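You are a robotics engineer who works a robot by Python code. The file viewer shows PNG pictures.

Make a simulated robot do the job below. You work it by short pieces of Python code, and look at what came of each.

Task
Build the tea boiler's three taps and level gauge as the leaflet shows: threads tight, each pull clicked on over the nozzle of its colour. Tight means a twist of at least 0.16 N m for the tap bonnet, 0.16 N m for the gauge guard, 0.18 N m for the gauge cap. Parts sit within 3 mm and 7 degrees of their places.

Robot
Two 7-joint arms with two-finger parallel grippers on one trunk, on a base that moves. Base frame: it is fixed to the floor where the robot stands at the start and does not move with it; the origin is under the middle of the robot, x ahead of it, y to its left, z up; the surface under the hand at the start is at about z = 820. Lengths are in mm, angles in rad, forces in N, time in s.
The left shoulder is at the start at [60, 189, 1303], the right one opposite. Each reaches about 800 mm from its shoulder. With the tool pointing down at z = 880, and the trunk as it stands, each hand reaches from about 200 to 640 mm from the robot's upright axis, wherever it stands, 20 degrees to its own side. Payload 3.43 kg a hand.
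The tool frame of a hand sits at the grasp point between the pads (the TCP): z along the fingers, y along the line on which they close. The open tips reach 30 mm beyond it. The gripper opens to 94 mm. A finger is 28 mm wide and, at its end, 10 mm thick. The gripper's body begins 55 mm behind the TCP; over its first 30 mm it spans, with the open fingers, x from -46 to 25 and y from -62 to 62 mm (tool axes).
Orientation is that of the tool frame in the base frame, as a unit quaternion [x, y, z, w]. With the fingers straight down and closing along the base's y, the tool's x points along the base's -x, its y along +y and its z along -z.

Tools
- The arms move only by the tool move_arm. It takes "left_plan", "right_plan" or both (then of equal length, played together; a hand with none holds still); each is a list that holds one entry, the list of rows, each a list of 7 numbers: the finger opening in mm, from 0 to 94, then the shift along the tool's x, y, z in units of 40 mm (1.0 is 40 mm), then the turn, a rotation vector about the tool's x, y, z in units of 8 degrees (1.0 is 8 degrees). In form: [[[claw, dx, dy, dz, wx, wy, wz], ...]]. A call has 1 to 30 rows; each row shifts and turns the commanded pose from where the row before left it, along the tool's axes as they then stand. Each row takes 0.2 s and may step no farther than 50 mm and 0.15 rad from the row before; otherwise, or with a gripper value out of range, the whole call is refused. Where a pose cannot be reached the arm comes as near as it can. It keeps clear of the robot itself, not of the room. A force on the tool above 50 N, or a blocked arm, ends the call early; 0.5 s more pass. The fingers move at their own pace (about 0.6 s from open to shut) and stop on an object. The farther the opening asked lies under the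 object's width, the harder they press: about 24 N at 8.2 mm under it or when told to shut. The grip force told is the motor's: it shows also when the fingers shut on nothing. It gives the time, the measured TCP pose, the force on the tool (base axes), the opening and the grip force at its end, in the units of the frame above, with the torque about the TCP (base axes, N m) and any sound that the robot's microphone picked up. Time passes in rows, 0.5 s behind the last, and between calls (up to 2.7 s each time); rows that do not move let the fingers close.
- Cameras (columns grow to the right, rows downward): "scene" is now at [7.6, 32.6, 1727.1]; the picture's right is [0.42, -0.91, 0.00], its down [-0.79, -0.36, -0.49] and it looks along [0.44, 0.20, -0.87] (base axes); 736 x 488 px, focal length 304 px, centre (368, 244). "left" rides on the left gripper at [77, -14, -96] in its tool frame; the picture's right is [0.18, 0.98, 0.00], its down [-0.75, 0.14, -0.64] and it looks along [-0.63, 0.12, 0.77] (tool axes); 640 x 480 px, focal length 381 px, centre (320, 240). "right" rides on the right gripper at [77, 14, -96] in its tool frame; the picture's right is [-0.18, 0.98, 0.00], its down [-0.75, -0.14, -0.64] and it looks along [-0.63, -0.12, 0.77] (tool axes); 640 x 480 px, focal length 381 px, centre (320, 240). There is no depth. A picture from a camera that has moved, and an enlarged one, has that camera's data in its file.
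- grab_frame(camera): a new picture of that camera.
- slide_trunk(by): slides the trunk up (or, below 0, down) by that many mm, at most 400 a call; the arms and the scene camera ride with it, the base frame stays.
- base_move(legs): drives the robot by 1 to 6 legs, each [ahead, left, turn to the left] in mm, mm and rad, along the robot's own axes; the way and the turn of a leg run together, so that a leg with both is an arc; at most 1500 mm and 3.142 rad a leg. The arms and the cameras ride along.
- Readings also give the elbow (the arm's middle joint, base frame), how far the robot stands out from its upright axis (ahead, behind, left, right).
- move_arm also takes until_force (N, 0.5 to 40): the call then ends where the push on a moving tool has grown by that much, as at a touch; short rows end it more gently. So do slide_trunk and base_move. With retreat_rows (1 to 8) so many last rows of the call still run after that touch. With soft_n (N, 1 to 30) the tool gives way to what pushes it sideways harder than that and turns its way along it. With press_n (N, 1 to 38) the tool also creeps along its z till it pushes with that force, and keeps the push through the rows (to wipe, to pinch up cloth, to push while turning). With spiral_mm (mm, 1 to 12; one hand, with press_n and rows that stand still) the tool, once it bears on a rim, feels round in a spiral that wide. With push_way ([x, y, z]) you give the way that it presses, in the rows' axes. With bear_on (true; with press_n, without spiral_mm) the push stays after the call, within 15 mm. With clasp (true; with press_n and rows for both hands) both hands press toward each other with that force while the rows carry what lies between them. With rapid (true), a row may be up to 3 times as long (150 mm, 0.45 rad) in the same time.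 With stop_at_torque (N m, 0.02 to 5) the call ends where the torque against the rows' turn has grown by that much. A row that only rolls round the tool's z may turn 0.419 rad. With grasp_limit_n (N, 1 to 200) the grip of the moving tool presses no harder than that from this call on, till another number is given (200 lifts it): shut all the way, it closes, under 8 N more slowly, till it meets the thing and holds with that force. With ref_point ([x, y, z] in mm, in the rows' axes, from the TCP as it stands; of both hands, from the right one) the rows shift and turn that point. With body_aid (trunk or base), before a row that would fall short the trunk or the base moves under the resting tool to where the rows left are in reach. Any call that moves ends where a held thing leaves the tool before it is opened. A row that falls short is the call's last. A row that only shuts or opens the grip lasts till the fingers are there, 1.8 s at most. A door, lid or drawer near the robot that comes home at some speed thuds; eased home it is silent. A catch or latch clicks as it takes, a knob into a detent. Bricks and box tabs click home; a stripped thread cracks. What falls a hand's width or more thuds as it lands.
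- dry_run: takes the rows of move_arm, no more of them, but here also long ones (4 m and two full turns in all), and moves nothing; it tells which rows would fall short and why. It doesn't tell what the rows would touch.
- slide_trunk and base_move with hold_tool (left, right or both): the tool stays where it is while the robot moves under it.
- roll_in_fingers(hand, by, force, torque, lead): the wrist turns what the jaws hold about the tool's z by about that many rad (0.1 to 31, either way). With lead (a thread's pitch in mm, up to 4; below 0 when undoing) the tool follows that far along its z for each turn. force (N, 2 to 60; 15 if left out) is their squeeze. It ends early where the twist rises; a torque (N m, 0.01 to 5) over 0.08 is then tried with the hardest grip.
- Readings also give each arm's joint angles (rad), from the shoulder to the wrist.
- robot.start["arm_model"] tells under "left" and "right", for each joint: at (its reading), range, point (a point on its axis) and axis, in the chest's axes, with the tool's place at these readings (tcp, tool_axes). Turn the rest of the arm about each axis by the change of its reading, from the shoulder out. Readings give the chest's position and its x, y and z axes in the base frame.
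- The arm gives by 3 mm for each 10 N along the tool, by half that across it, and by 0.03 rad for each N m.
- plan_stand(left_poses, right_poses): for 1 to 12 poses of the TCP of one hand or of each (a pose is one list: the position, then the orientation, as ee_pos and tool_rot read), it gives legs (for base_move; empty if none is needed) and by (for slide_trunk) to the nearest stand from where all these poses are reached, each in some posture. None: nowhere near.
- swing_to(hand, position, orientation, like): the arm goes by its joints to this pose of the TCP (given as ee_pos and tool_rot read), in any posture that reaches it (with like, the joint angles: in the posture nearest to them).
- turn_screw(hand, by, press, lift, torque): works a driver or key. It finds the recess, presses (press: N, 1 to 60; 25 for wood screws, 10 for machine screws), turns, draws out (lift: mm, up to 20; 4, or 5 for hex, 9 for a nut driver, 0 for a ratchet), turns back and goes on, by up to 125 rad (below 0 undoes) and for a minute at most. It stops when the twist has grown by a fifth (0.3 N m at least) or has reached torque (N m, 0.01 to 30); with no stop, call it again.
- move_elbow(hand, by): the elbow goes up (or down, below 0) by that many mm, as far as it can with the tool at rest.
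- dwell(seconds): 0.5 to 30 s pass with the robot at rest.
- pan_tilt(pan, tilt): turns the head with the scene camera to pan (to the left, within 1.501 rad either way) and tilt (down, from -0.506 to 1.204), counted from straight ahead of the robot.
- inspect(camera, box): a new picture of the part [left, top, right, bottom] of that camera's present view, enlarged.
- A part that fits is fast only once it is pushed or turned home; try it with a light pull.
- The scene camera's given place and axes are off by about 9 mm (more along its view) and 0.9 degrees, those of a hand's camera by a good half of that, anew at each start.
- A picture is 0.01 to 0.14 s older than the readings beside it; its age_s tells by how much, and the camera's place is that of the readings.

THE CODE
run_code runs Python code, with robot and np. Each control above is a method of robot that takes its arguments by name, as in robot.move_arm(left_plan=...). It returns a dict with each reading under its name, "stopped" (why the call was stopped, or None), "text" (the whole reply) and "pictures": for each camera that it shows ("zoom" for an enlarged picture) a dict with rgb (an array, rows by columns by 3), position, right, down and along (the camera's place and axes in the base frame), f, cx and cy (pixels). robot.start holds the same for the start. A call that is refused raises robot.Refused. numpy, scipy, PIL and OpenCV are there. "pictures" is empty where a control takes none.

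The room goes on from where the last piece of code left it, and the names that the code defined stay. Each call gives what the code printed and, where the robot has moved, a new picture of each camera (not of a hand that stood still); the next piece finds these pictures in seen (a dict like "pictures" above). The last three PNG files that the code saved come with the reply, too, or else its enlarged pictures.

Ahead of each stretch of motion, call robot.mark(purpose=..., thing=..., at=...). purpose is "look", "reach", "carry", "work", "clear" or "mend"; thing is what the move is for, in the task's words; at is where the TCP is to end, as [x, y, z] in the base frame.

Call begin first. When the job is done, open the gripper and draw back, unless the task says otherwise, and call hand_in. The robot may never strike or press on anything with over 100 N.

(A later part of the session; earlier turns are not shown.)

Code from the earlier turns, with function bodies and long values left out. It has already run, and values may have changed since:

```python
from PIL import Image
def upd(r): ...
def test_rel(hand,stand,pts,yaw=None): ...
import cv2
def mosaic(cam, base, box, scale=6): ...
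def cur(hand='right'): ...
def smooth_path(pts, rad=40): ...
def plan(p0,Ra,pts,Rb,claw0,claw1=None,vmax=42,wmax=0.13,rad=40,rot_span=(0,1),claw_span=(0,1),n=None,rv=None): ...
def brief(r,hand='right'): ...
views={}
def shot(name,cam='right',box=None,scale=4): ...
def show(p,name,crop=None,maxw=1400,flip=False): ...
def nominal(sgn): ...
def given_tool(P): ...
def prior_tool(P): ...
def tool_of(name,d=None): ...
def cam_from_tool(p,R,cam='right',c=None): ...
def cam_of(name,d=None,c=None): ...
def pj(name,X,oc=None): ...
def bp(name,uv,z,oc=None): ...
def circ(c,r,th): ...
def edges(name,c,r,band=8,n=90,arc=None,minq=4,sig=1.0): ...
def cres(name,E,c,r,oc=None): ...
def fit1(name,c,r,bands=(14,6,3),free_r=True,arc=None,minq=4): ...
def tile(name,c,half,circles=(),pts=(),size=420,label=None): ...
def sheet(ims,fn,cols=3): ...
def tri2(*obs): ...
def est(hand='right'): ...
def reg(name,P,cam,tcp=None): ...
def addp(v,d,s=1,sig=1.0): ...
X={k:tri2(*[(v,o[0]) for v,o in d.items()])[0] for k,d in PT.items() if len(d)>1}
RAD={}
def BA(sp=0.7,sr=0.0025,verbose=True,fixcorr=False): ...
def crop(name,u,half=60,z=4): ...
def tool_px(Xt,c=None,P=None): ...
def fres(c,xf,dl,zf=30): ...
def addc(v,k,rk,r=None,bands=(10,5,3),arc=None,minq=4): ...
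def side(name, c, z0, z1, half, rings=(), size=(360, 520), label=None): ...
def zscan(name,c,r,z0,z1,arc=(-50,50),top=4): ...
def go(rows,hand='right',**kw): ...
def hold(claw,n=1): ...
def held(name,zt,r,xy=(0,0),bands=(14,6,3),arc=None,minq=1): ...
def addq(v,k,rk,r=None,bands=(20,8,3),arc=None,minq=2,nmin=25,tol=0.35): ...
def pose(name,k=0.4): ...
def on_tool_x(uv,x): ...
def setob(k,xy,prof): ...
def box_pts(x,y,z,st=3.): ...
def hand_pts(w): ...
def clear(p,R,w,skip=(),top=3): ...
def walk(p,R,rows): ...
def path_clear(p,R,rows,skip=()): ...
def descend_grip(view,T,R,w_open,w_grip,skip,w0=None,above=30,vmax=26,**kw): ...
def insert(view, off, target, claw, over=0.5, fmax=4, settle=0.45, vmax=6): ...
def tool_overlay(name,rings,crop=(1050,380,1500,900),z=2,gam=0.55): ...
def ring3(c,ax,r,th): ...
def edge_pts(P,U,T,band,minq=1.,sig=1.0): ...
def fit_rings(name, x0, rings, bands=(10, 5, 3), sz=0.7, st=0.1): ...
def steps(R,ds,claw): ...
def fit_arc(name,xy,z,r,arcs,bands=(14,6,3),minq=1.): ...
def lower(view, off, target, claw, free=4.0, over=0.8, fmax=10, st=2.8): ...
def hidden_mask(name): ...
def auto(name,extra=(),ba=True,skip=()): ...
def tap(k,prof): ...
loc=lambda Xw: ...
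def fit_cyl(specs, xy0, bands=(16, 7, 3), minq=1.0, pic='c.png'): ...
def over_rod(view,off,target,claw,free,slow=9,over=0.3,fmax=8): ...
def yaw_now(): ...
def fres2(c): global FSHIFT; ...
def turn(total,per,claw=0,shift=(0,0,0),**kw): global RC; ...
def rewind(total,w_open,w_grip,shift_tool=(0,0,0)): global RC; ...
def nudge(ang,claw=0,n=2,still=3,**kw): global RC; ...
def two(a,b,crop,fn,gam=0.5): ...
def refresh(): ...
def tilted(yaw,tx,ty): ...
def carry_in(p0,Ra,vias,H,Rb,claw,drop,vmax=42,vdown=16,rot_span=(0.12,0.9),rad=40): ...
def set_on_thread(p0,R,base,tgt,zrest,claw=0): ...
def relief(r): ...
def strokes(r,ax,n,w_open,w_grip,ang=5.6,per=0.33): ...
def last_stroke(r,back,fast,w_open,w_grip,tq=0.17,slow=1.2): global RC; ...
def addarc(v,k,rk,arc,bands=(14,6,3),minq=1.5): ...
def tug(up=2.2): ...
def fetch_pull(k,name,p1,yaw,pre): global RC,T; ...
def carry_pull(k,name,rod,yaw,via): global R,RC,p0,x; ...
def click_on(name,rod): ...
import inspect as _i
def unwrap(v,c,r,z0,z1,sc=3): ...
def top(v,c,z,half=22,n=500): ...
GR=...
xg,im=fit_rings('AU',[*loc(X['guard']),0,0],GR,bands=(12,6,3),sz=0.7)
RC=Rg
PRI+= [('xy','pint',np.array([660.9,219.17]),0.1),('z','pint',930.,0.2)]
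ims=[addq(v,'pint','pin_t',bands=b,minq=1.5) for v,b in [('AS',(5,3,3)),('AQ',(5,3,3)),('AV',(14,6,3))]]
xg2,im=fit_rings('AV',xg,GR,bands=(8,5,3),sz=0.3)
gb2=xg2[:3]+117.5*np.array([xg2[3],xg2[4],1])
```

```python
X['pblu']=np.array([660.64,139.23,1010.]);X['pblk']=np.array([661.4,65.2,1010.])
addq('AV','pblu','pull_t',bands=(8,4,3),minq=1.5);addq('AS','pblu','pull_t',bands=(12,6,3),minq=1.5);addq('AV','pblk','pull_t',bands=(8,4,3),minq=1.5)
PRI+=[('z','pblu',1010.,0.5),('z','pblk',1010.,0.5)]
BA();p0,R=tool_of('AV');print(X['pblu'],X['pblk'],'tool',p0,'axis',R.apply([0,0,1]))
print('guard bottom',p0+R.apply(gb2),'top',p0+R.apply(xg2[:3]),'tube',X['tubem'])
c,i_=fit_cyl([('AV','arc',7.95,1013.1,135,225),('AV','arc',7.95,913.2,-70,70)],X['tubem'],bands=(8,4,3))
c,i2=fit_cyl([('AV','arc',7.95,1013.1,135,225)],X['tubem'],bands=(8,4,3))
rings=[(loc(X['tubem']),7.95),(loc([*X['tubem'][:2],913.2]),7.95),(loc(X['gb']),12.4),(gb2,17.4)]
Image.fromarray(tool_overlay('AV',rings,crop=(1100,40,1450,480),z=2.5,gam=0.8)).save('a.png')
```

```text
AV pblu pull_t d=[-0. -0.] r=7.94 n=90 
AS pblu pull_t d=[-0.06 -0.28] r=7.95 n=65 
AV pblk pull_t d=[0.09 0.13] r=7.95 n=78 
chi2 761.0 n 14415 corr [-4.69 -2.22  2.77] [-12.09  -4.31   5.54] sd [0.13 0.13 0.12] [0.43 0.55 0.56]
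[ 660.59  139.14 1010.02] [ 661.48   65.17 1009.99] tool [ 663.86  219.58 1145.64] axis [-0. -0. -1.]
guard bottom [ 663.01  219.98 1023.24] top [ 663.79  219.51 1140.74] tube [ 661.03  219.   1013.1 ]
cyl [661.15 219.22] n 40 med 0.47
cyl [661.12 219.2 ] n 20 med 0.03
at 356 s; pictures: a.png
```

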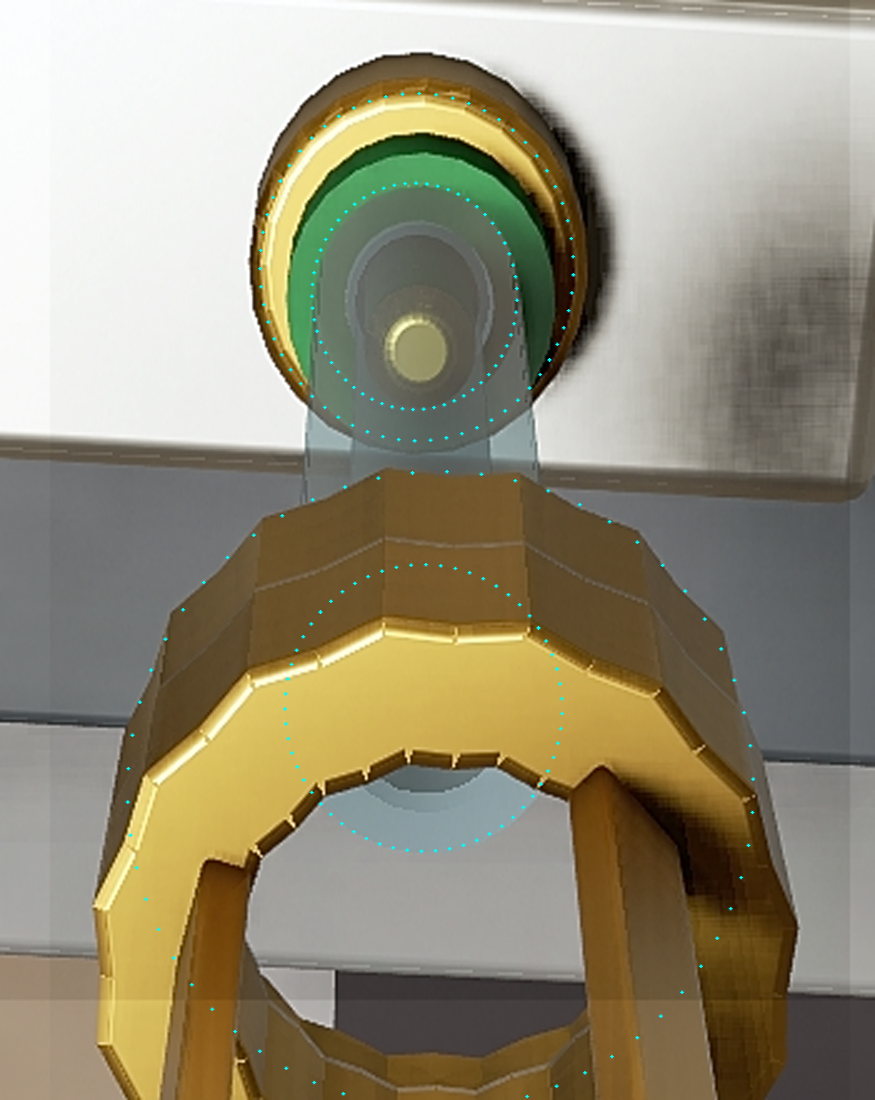

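```python
dz=1046-p0[2]
ds=[[-1.7,-0.5,-4]]+[[0,0,-8]]+[[0,0,(dz+12+6)/6]]*6+[[0,0,-6]]
robot.mark(purpose='carry',thing='gauge guard',at=[660.9,219.2,1046])
r=go(steps(RC,ds,16),until_force=5)
shot('AW');show(views['AW'],'a.png',maxw=1280)
```

```text
t 360.8 pos [661.2, 220.3, 1045.5] yaw 14.0 tilt [-0.004, -0.0005] F [-0.1, 0.7, -2.0] M [0.0, 0.0, -0.02] w 26.6 gf 24.2 q [0.916, 0.133, 0.885, 2.096, -0.03, 0.024, -2.695] stopped None
    ["right joints allow a turn about the tool's z of: [6.283, -3.142]"]
at 361 s; pictures: scene, right, a.png
```

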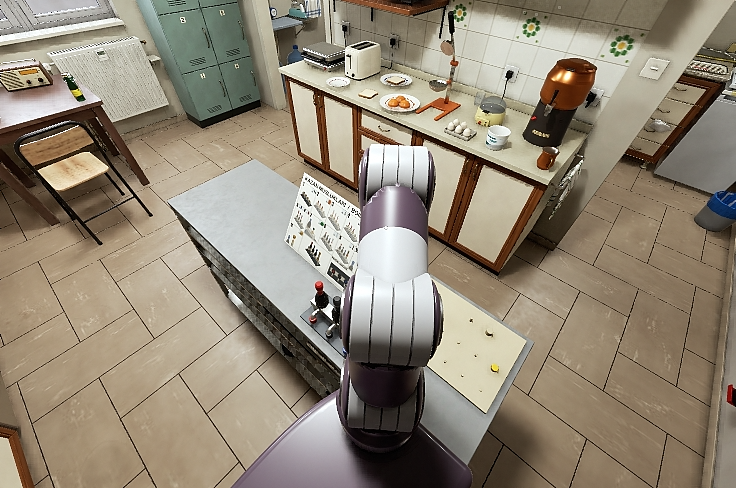

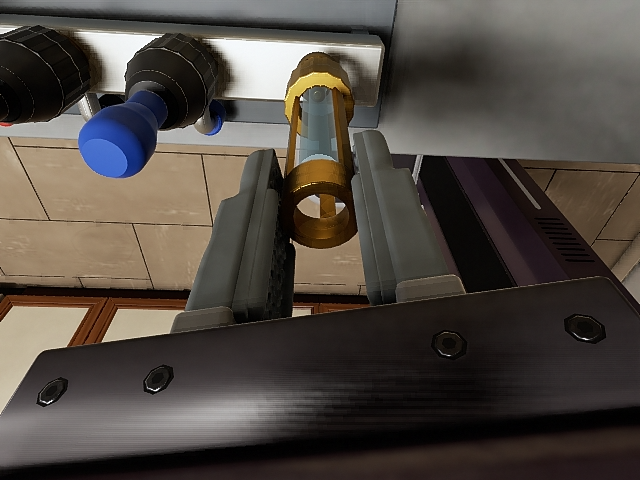

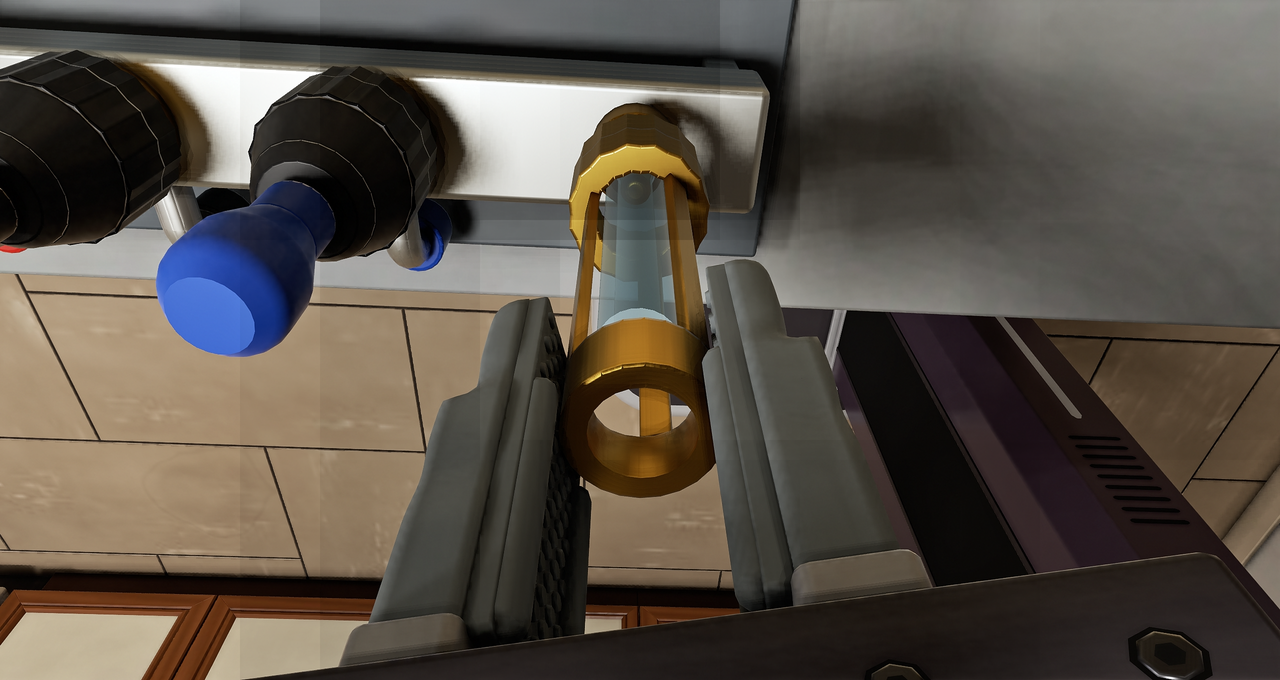

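```python
ims=[addq('AW','pblu','pull_t',bands=(14,6,3),minq=1.5)];BA()
addarc('AW','mblu','seam_o',(-60,60));BA()
p0,R=tool_of('AW');print('tool',p0,'axis',R.apply([0,0,1000]))
xg2,im=fit_rings('AW',xg,[g for g in GR[:5]],bands=(6,4,3),sz=0.3)
gb2=xg2[:3]+117.5*np.array([xg2[3],xg2[4],1]);print('bottom',gb2)
print('guard bottom',p0+R.apply(gb2),'top',p0+R.apply(xg2[:3]))
c,i2=fit_cyl([('AW','arc',7.95,1013.1,-42,42),('AW','arc',7.95,1013.1,160,200)],X['tubem'],bands=(10,4,3))
c3,i3=fit_cyl([('AW','arc',13.4,893.,-50,50)],X['gb'],bands=(8,4,3))
rings=[(loc(X['tubem']),7.95),(loc(X['pint']),2.04),(loc([*X['gb'][:2],893]),13.4),(gb2,17.4)]
Image.fromarray(tool_overlay('AW',rings,crop=(1100,180,1450,900),z=1.8,gam=0.8)).save('a.png')
sheet([cv2.resize(i,(400,400)) for i in ims+i2+i3],'b.png',cols=3)
```

```text
AW pblu pull_t d=[-0.41  0.79] r=7.94 n=84 
chi2 762.9 n 14505 corr [-4.7  -2.23  2.77] [-12.08  -4.3    5.52] sd [0.13 0.13 0.12] [0.43 0.55 0.56]
cyl [661.19 139.36] n 20 med 0.34
AW mblu [0.21 0.03] 34
chi2 765.3 n 14539 corr [-4.69 -2.23  2.77] [-12.1   -4.28   5.54] sd [0.13 0.13 0.12] [0.43 0.55 0.56]
tool [ 661.1   219.79 1045.82] axis [  -4.5    -2.05 -999.99]
top [ 0.03 -0.07  4.94] lean deg [0.04 0.32] n 216 med res 0.46
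bottom [  0.13   0.59 122.44]
guard bottom [660.28 220.08 923.39] top [ 661.06  219.71 1040.89]
cyl [660.97 219.28] n 35 med 0.41
cyl [660.88 219.17] n 19 med 0.46
at 361 s; pictures: a.png, b.png
```

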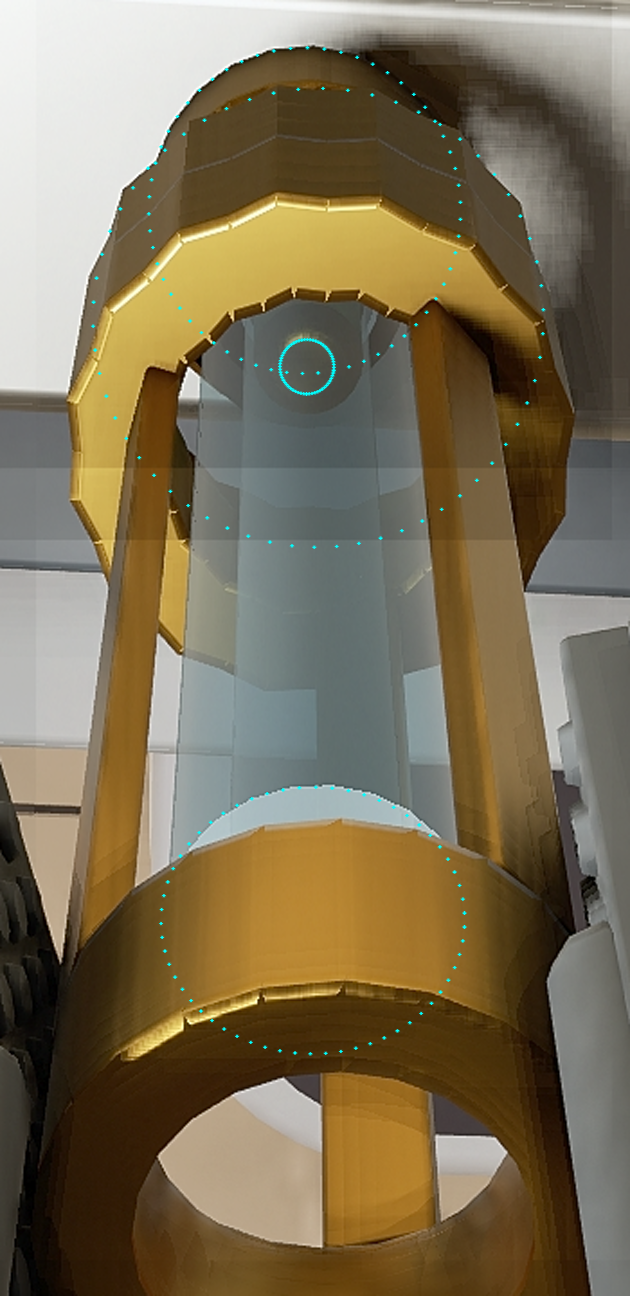

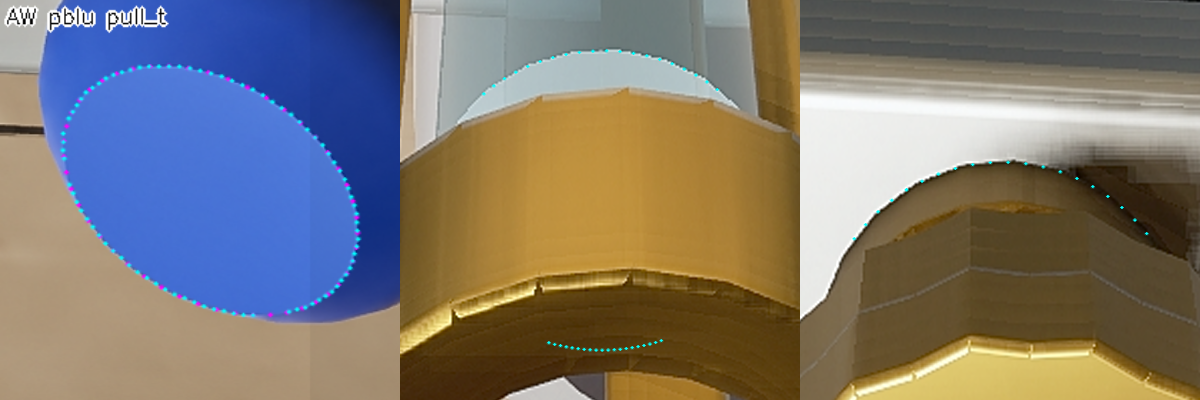

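```python
ds=[[0.4,-0.7,-3],[0,0,-5],[0,0,-4]]+[[0,0,-2.4]]*5
robot.mark(purpose='carry',thing='gauge guard',at=[660.9,219.2,1023])
r=go(steps(RC,ds,16),until_force=6)
print('guard bottom at',r['right_ee_pos'][2]-122.44)
shot('AX');show(views['AX'],'a.png',crop=(900,150,1700,1100))
```

```text
t 363.2 pos [662.7, 219.8, 1020.9] yaw 14.0 tilt [-0.002, -0.0002] F [0.6, 0.4, -1.5] M [0.12, -0.04, 0.0] w 26.6 gf 24.4 q [0.915, 0.141, 0.986, 2.007, -0.038, 0.005, -2.684] stopped stopped in row 8 (right hand): the force on the tool changed by as much as was asked; the commanded pose now lies on the row's line, as far along as the tool got
    ["right joints allow a turn about the tool's z of: [6.283, -3.142]", "stopped in row 8 (right hand): the force on the tool changed by as much as was asked; the commanded pose now lies on the row's line, as far along as the tool got"]
guard bottom at 898.46
at 363 s; pictures: scene, right, a.png
```

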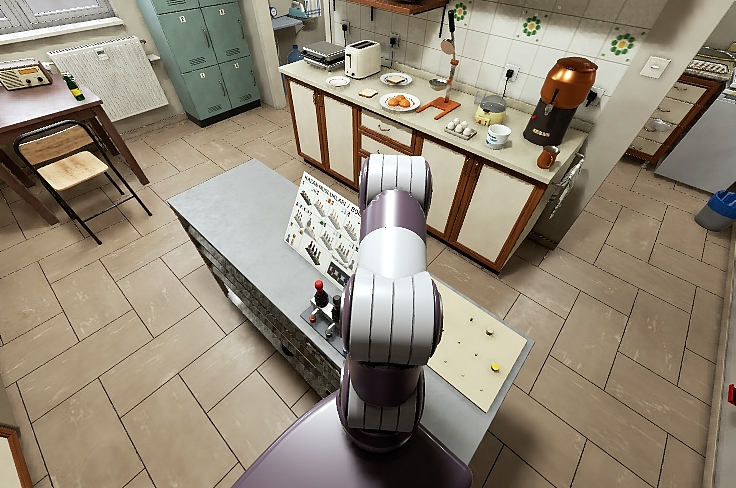

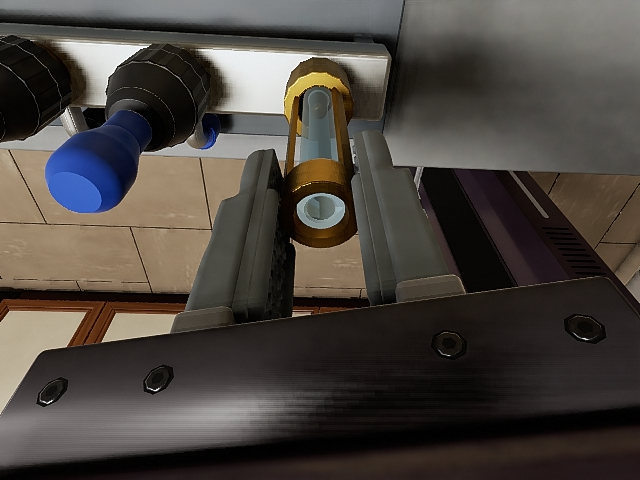

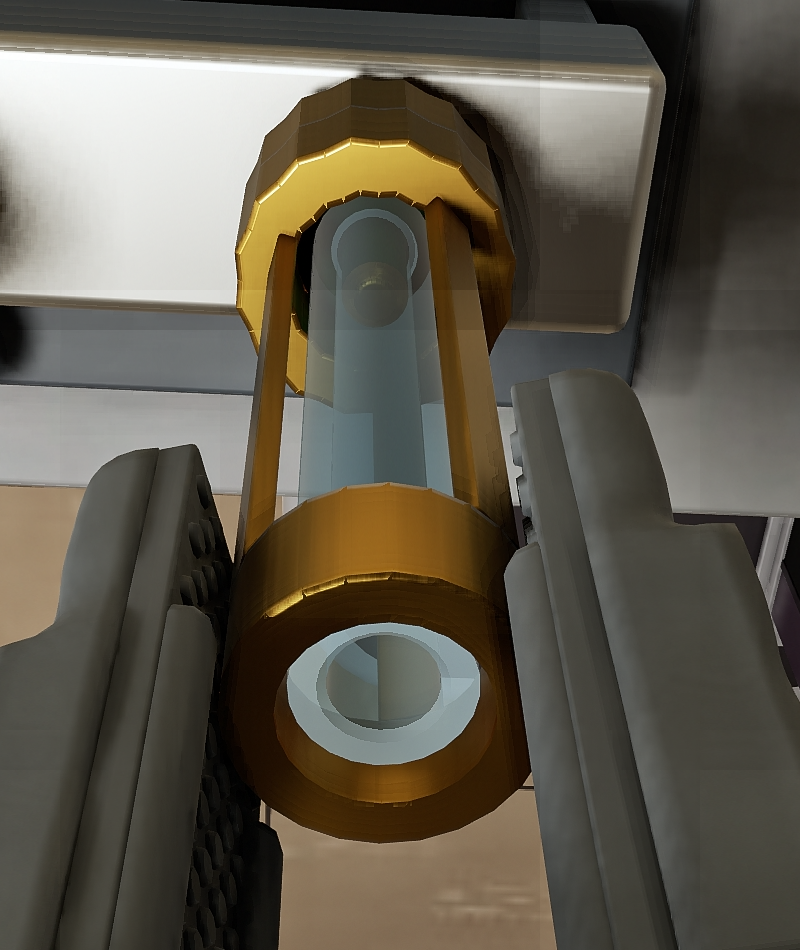

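```python
ims=[addq('AX','pblu','pull_t',bands=(20,6,3),minq=1.5)];BA()
addarc('AX','mblu','seam_o',(-60,60));BA()
p0,R=tool_of('AX');print('tool',p0,'axis',R.apply([0,0,1000]))
xg3,im=fit_rings('AX',xg,[g for g in GR[:5]],bands=(6,4,3),sz=0.3)
gb3=xg3[:3]+117.5*np.array([xg3[3],xg3[4],1]);print('bottom',gb3)
print('guard bottom',p0+R.apply(gb3),'top',p0+R.apply(xg3[:3]))
c,i2=fit_cyl([('AX','arc',7.95,1013.1,110,250),('AX','arc',5.6,1013.1,0,360)],X['tubem'],bands=(10,4,3))
rings=[(loc(X['tubem']),7.95),(loc(X['pint']),2.04),(loc([*X['gb'][:2],893]),13.4),(gb3,17.4)]
Image.fromarray(tool_overlay('AX',rings,crop=(1100,180,1450,1020),z=1.5,gam=0.8)).save('a.png')
z=robot.inspect(camera='scene',box=[300,265,375,350])
sheet([cv2.resize(i,(400,400)) for i in ims+i2],'b.png',cols=3)
```

```text
AX pblu pull_t d=[0.06 0.81] r=7.91 n=87 
chi2 767.3 n 14632 corr [-4.68 -2.24  2.76] [-12.07  -4.28   5.54] sd [0.13 0.13 0.12] [0.43 0.55 0.56]
cyl [661.27 139.38] n 20 med 0.63
AX mblu [0.25 0.04] 34
chi2 780.7 n 14666 corr [-4.67 -2.24  2.76] [-12.08  -4.28   5.55] sd [0.13 0.12 0.12] [0.43 0.55 0.56]
tool [ 661.09  219.38 1022.15] axis [   -2.79    -0.81 -1000.  ]
top [ 0.13 -0.05  5.21] lean deg [-0.12 -0.04] n 225 med res 0.52
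bottom [ -0.12  -0.12 122.71]
guard bottom [660.89 219.19 899.44] top [ 660.97  219.3  1016.94]
cyl [660.94 219.22] n 39 med 0.13
at 363 s; pictures: a.png, b.png
```

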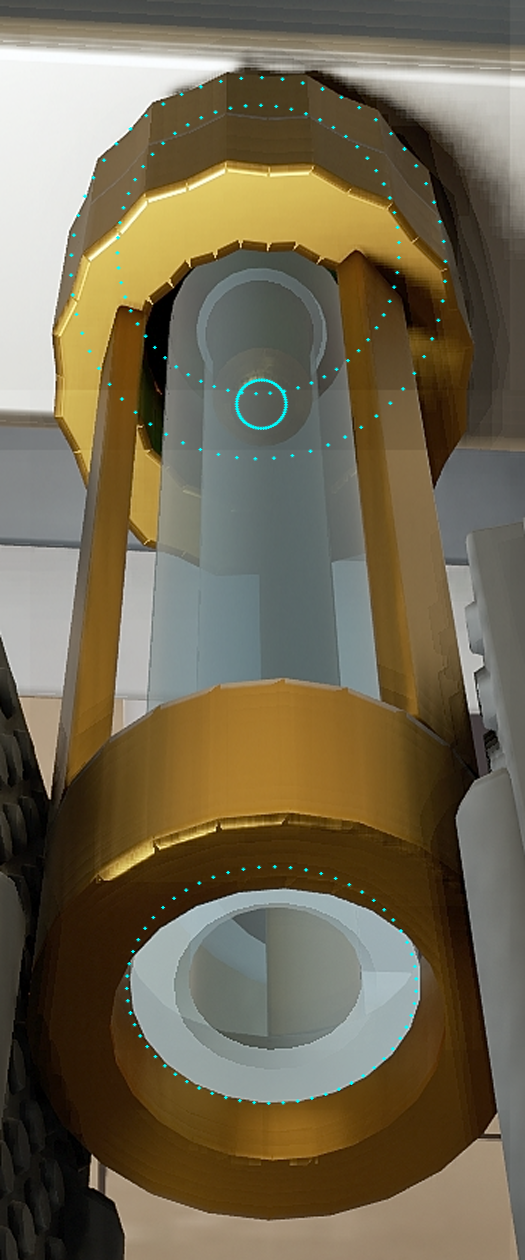

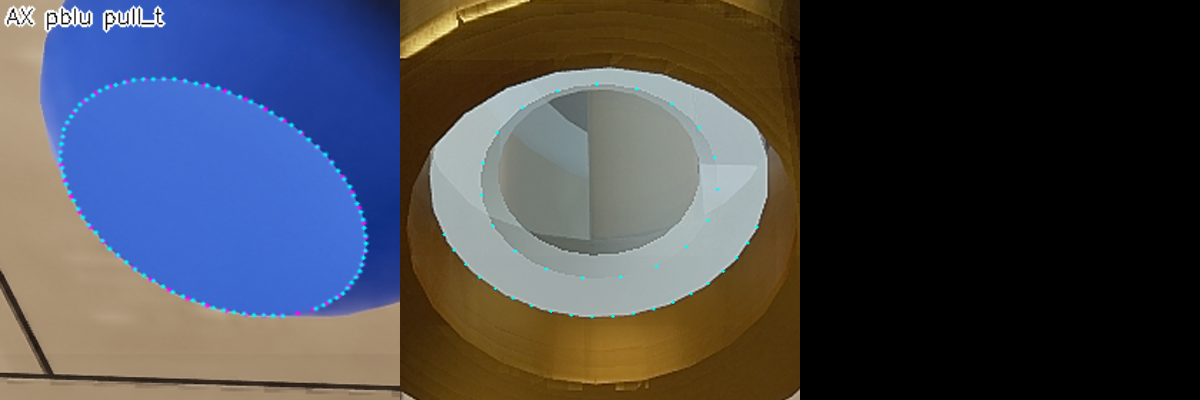

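```python
for tot in (5.6,7.,8.4,9.5):
    n=int(np.ceil(tot/0.33));rows=[[16.,0,0,0,0,0,tot/n/np.radians(8)] for _ in range(n)]
    print(tot,robot.dry_run(right_plan=[rows])['text'][:400])
print(robot.start['arm_model']['right'])
```

```text
5.6 every row is in reach
7.0 every row is in reach
8.4 every row is in reach
9.5 right hand would fall short: row 27, 28, 29 (row 27: joint 5, 7 at its end (1 is at the shoulder); short by 2.0 mm and 0.244 rad; another posture of the arm reaches the last pose; with body_aid the robot looks for a place from which the rows are in reach)
{'at': [-0.64385, 0.52622, 0.15882, 1.98933, 0.00052, 0.46688, 0.64333], 'range': [[-2.25147, 2.25147], [-0.31416, 2.70526], [-0.45379, 1.65806], [0.03491, 2.56563], [-2.86234, 2.86234], [-2.00713, 0.95993], [-3.00197, 3.00197]], 'point': [[58.6, -190.6, -99.8], [58.5, -190.7, 0.2], [122.1, -143.1, 137.6], [223.8, -66.8, 238.8], [279.8, -24.7, 177.3], [346.3, 25.3, 13.3], [346.3, 25.4, -56.7]], 'axis': [[0.0012, 0.0015, -1.0], [-0.6003, 0.7998, 0.0005], [-0.6003, 0.7998, 0.0005], [-0.6003, 0.7998, 0.0005], [0.3613, 0.2717, -0.892], [-0.5999, 0.8001, 0.0007], [0.0014, 0.0019, -1.0]], 'slides': [False, False, False, False, False, False, False], 'tcp': [346.5, 25.6, -191.7], 'tool_axes': [[-1.0, -0.0001, -0.0014], [-0.0001, 1.0, 0.0019], [0.0014, 0.0019, -1.0]]}
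at 363 s; pictures: scene
```

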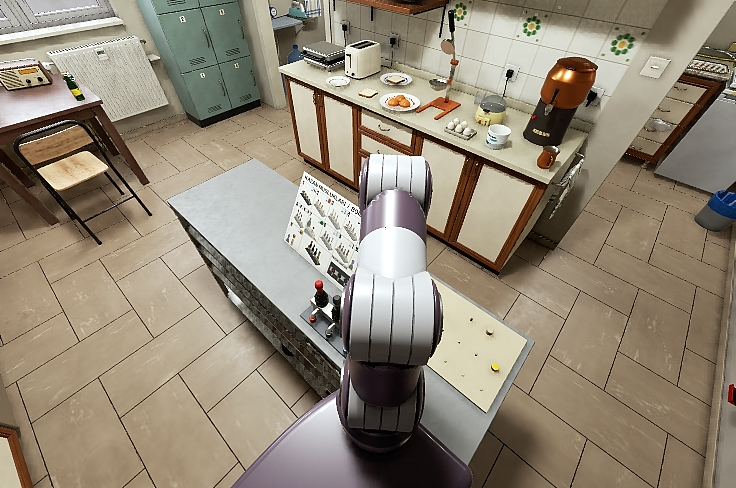

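```python
robot.mark(purpose='work',thing='gauge guard',at=[660.9,219.2,1018])
r=turn(5.6,0.3,claw=16,press_n=4,stop_at_torque=0.12)
shot('AY');show(views['AY'],'a.png',maxw=1280)
```

```text
t 367.5 pos [662.5, 219.5, 1021.2] yaw 52.8 tilt [-0.0054, -0.0027] F [-0.7, 1.0, 1.7] M [-0.01, -0.08, -0.04] w 26.6 gf 23.8 q [0.911, 0.129, 1.014, 1.99, 2.47, -0.003, 0.417] stopped None
    ["right joints allow a turn about the tool's z of: [2.967, -6.283]"]
at 368 s; pictures: scene, right, a.png
```

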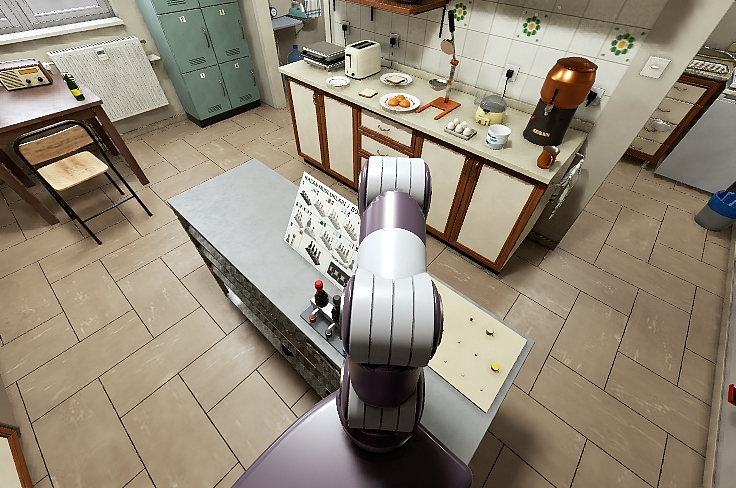

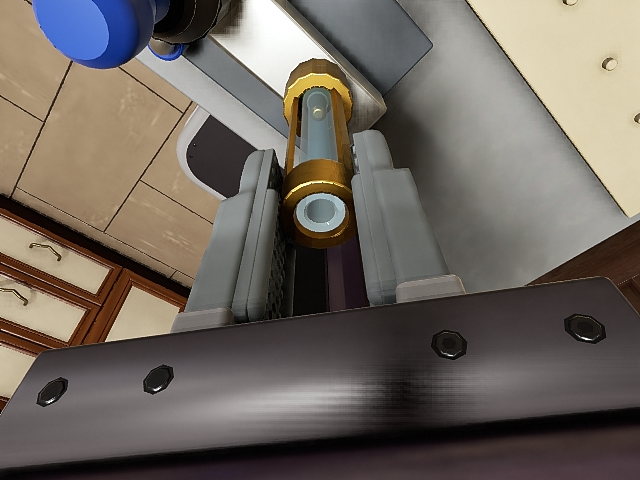

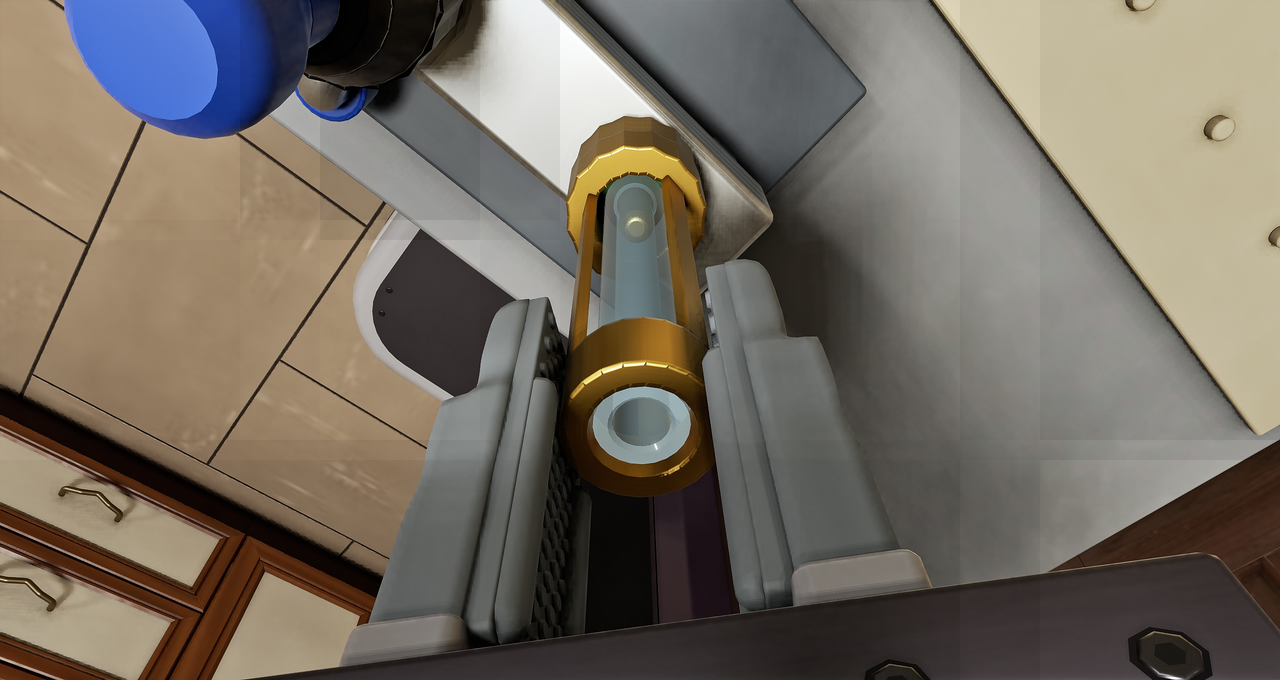

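```python
def gauge_depth(v,d0):
    a,_=fit_rings(v,xg,[g for g in GR[:5]],bands=(6,4,3),sz=0.3)
    b,im=fit_rings(v,[a[0],a[1],a[2]+d0,0,0],[(0,7.95,[(100,260)]),(0,5.55,[(0,360)])],bands=(10,5,3),sz=5,st=0.001)
    # depth if coaxial: slide along the camera ray to the guard's axis
    o=np.array([77,14,-96.]);t=(a[0]-o[0])/(b[0]-o[0]);zc=o[2]+t*(b[2]-o[2])
    print(v,'tube end below ring top: by size %.2f, if coaxial %.2f'%(b[2]-a[2],zc-a[2]));return im
ims=[gauge_depth('AX',3.8),gauge_depth('AY',2.0)]
sheet(ims,'a.png',cols=2)
```

```text
top [ 0.13 -0.05  5.21] lean deg [-0.12 -0.04] n 225 med res 0.52
top [ 0.27 -0.1   8.88] lean deg [ 0. -0.] n 167 med res 0.08
AX tube end below ring top: by size 3.67, if coaxial 3.87
top [ 0.22 -0.04  4.97] lean deg [-0.29 -0.11] n 226 med res 0.63
top [ 0.56 -0.1   6.76] lean deg [-0. -0.] n 167 med res 0.02
AY tube end below ring top: by size 1.79, if coaxial 2.25
at 368 s; pictures: a.png
```

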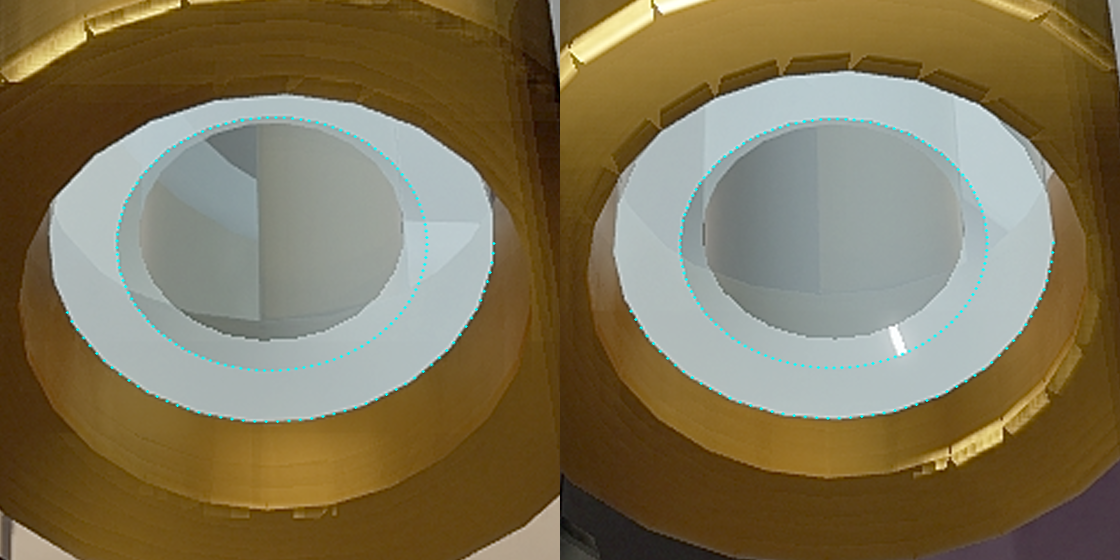

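```python
robot.mark(purpose='work',thing='gauge guard',at=[660.9,219.2,1018])
rewind(5.6,36,16,RC.inv().apply(relief(r)))
r=turn(5.6,0.28,claw=16,press_n=4,stop_at_torque=0.12)
shot('AZ');im=gauge_depth('AZ',0.3);show(views['AZ'],'a.png',maxw=1280)
```

```text
t 372.1 pos [662.6, 219.4, 1020.9] yaw 14.1 tilt [-0.0057, -0.0027] F [-0.5, 0.9, 1.8] M [0.02, -0.02, 0.05] w 26.7 gf 23.7 q [0.911, 0.127, 0.997, 2.007, -0.485, 0.005, -2.236] stopped None
    ["right joints allow a turn about the tool's z of: [6.283, -3.142]"]
t 376.6 pos [661.0, 219.5, 1017.9] yaw 53.1 tilt [0.0, 0.0] F [0.8, 0.5, 1.3] M [0.02, 0.03, 0.01] w 26.7 gf 24.0 q [0.918, 0.159, 0.97, 2.014, 2.122, 0.002, 0.752] stopped None
    ["right joints allow a turn about the tool's z of: [2.967, -6.283]"]
top [ 0.2  -0.03  4.65] lean deg [0.08 0.08] n 224 med res 0.66
top [ 0.45 -0.14  4.77] lean deg [ 0. -0.] n 170 med res 0.03
AZ tube end below ring top: by size 0.13, if coaxial 0.46
at 377 s; pictures: scene, a.png
```

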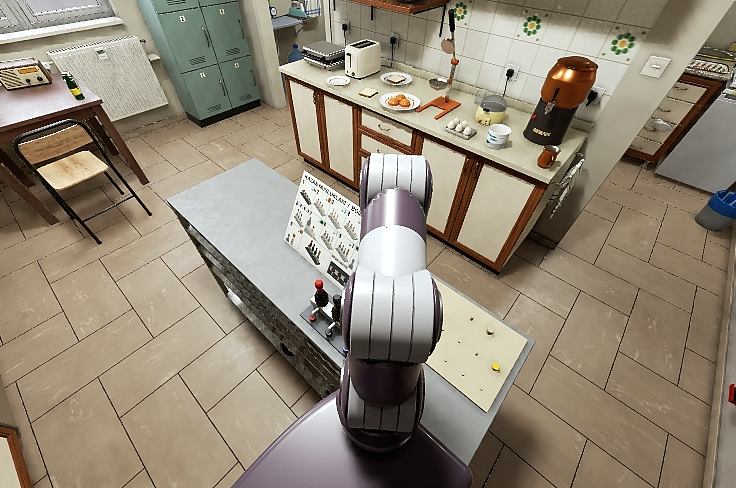

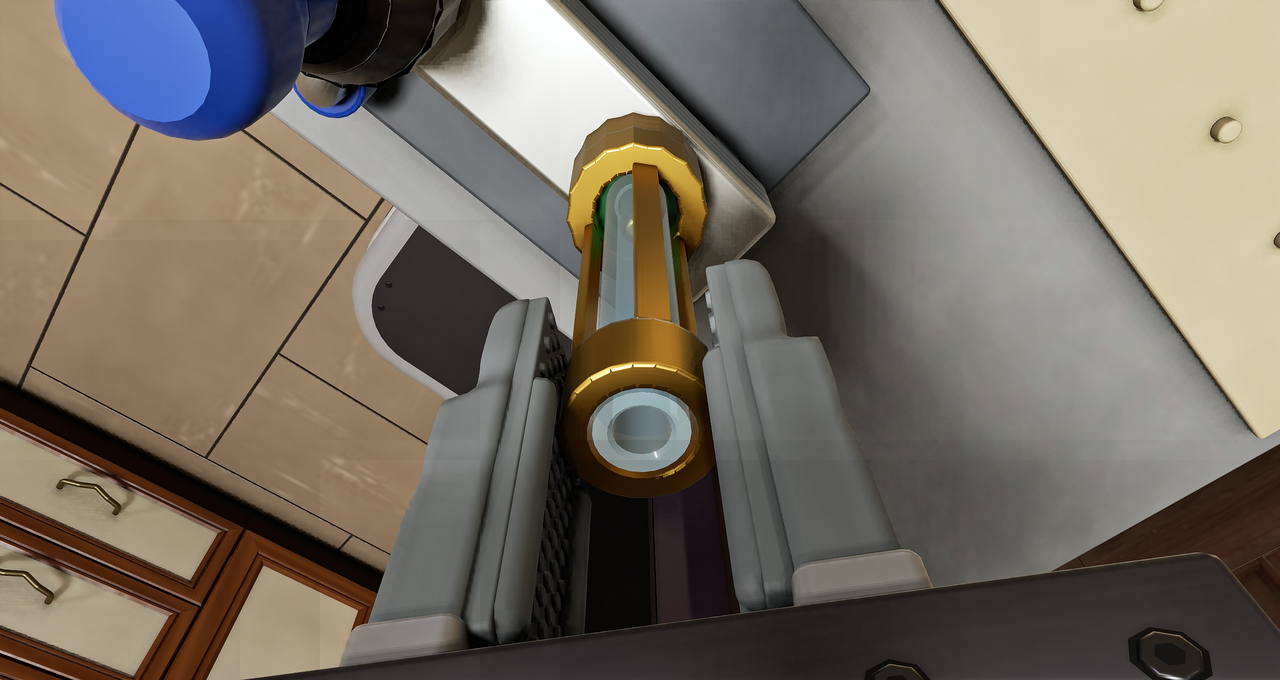

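```python
robot.mark(purpose='work',thing='gauge guard',at=[660.9,219.2,1016])
rewind(5.6,36,16,RC.inv().apply(relief(r)))
y0=yaw_now()
r=turn(5.6,0.22,claw=16,press_n=4,stop_at_torque=0.13);print('turned',(y0-yaw_now())%(2*np.pi))
shot('BA_');im=gauge_depth('BA_',-1);show(views['BA_'],'a.png',maxw=1280)
```

```text
t 381.2 pos [661.9, 218.9, 1016.6] yaw 14.3 tilt [-0.0022, 0.0017] F [-0.8, 0.2, -0.3] M [0.04, 0.04, 0.07] w 26.7 gf 23.5 q [0.911, 0.14, 0.981, 2.016, -0.733, 0.003, -1.991] stopped None
    ["right joints allow a turn about the tool's z of: [6.283, -3.142]"]
t 386.8 pos [661.6, 220.1, 1015.3] yaw 53.6 tilt [-0.0, 0.0045] F [-1.4, 0.6, 0.6] M [-0.02, -0.01, 0.02] w 26.7 gf 24.2 q [0.911, 0.154, 0.976, 2.014, 1.4, -0.003, 1.475] stopped None
    ["right joints allow a turn about the tool's z of: [2.967, -6.283]"]
turned 5.5965603549164635
top [ 0.61 -0.07  3.85] lean deg [ 0.01 -0.14] n 219 med res 0.68
top [ 0.87 -0.15  2.15] lean deg [-0. -0.] n 168 med res 0.03
BA_ tube end below ring top: by size -1.70, if coaxial -1.36
at 387 s; pictures: scene, a.png
```

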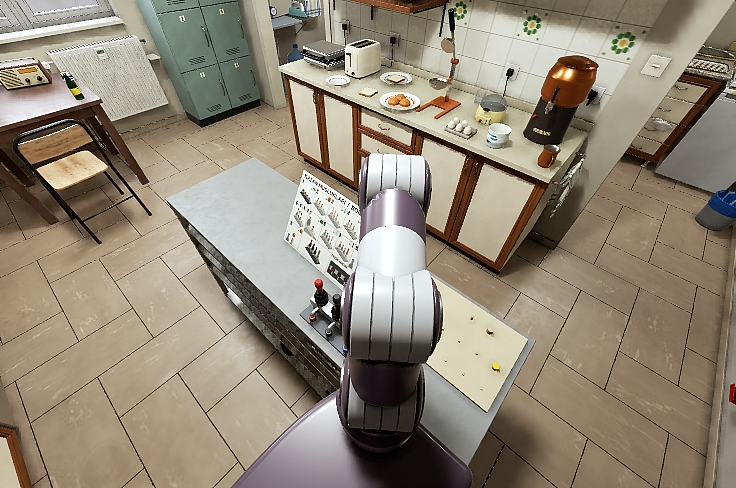

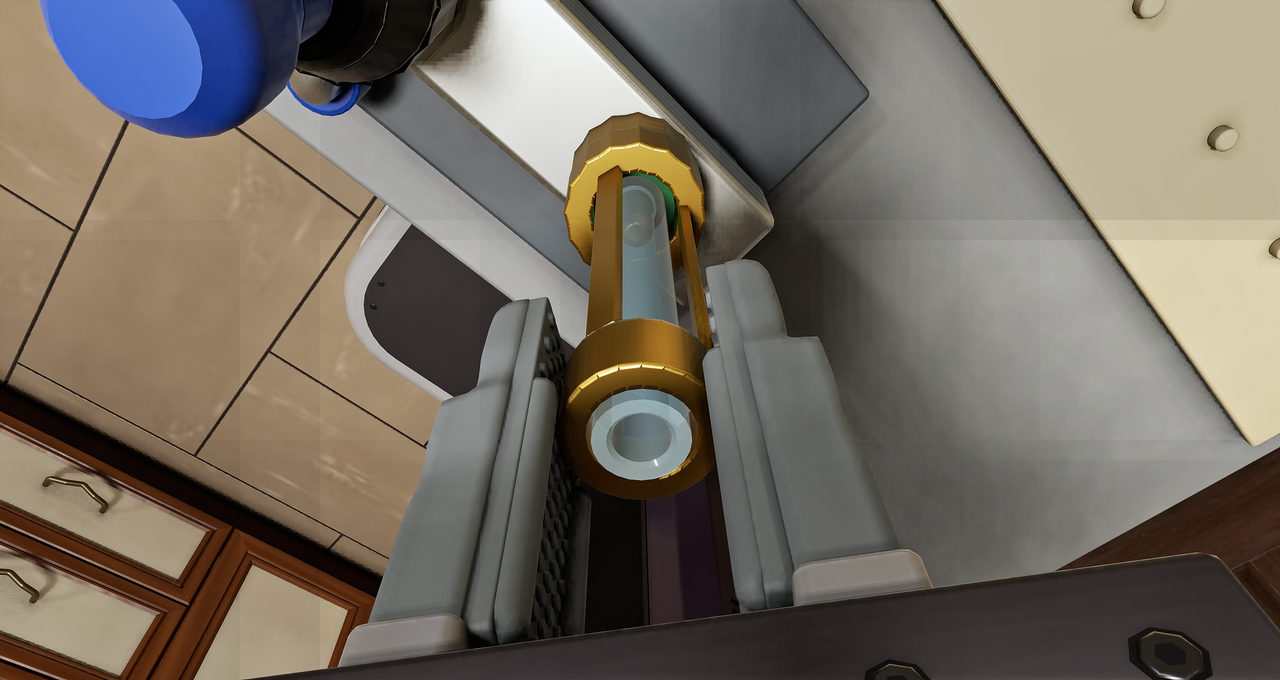

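```python
robot.mark(purpose='work',thing='gauge guard',at=[660.9,219.2,1015])
r=last_stroke(r,4.6,0.8,36,16,tq=0.17,slow=2.4)
print(r['text'][-900:])
```

```text
t 393.0 pos [660.8, 218.3, 1013.6] yaw -43.1 tilt [-0.0045, -0.0004] F [0.1, 2.1, -0.2] M [-0.02, 0.06, 0.03] w 26.3 gf 24.0 q [0.913, 0.138, 1.004, 1.993, -0.517, 0.005, -1.208] stopped None
    ["right joints allow a turn about the tool's z of: [6.283, -4.014]"]
t 396.2 pos [661.8, 220.1, 1013.9] yaw -145.1 tilt [-0.0037, 0.0051] F [0.7, 2.3, 1.3] M [0.06, 0.08, -0.1] w 26.4 gf 23.7 q [0.908, 0.009, 1.169, 1.881, -0.08, 0.082, 0.14] stopped stopped in row 13 (right hand): the torque grew by the amount asked; the commanded pose is now the measured one
    ["right joints allow a turn about the tool's z of: [5.76, -5.934]", 'stopped in row 13 (right hand): the torque grew by the amount asked; the commanded pose is now the measured one']
turned 1.780512463055166
4.1
left_gripper_force: 0.0
left_joint angles: [0.82, 0.223, 0.791, 1.438, 0.0, 0.691, -0.819]
left_elbow: [1346.8, 228.7, 1506.3]
right_ee_pos: [661.8, 220.1, 1013.9]
right_tool_rot: [0.954, 0.3, -0.001, -0.003]
right_wrist_force: [0.7, 2.3, 1.3]
right_moment: [0.06, 0.08, -0.1]
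right_grip_width: 26.4
right_gripper_force: 23.7
right_joint angles: [0.908, 0.009, 1.169, 1.881, -0.08, 0.082, 0.14]
right_elbow: [705.5, 250.4, 1485.7]
right joints allow a turn about the tool's z of: [5.76, -5.934]
trunk travel left (down, up): [-870.0, 120.0]
robot x, y, heading: [1019.8, 416.4, -1.564]
stands out: [379.0, 265.0, 534.0, 413.0]
chest position: [1021.4, 415.3, 1298.2]
chest axes: [[0.0071, -1.0, -0.0001], [1.0, 0.0071, -0.0003], [0.0003, -0.0001, 1.0]]
head pan, tilt: [-0.848, 0.852]
stopped in row 13 (right hand): the torque grew by the amount asked; the commanded pose is now the measured one
at 396 s; pictures: scene, right
```

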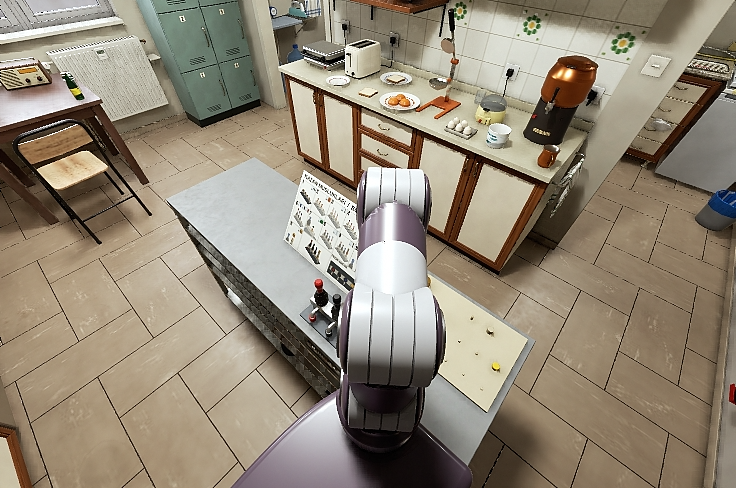

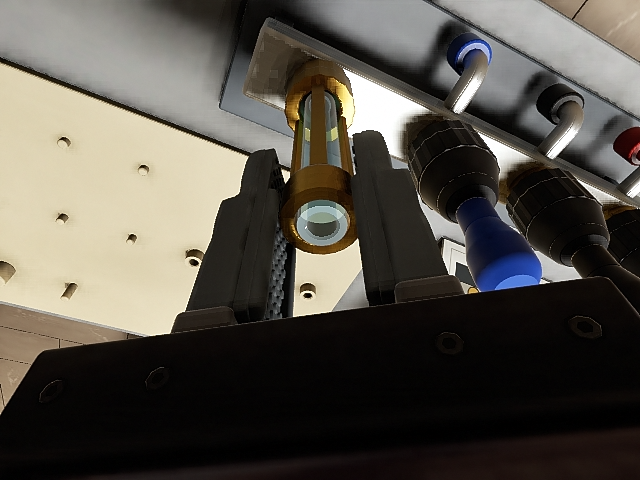

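```python
robot.mark(purpose='work',thing='gauge guard',at=[660.9,219.2,1014])
r=nudge(0.08,claw=16)
print([ (k,v) for k,v in r.items() if 'right_m' in k])
```

```text
t 397.3 pos [661.8, 220.0, 1013.9] yaw -148.8 tilt [-0.0041, 0.0072] F [0.1, 3.4, 2.0] M [0.0, 0.04, 0.23] w 26.4 gf 23.6 q [0.906, -0.003, 1.185, 1.871, -0.093, 0.091, 0.222] stopped None
    ["right joints allow a turn about the tool's z of: [2.793, -5.934]"]
[('right_mean force', [0.41, 3.24, 1.51]), ('right_moment', [0.0, 0.04, 0.23])]
at 397 s; pictures: scene, right
```

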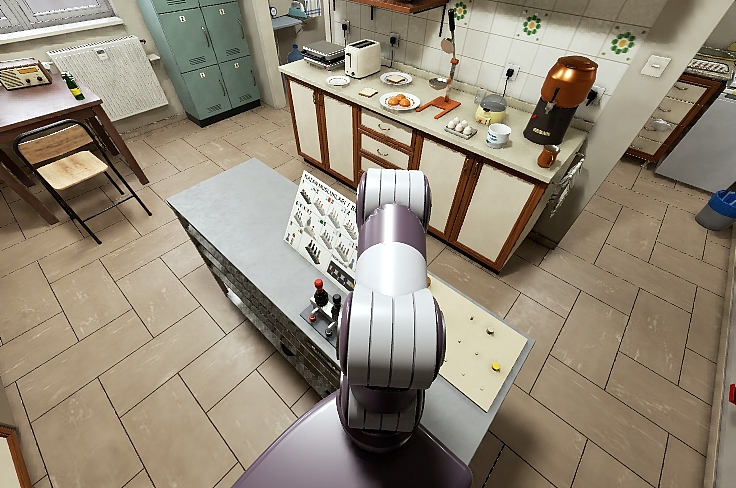

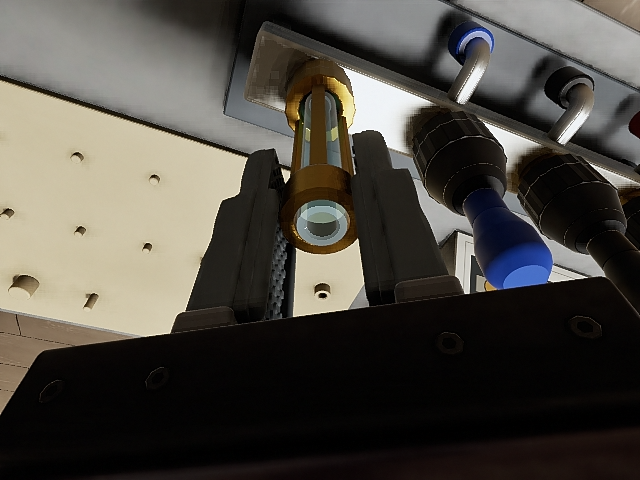

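```python
g=robot.grab_frame(camera='right');print([k for k in g if k not in('text','pictures')])
ms=[]
for i in range(4):
    d=robot.dwell(seconds=0.5);upd(d);ms.append(d['right_moment'][2])
print(ms,np.mean(ms))
shot('BB');show(views['BB'],'a.png',maxw=1280)
```

```text
['stopped', 'taken']
[0.14, 0.12, 0.09, 0.09] 0.10999999999999999
at 399 s; pictures: scene, a.png
```

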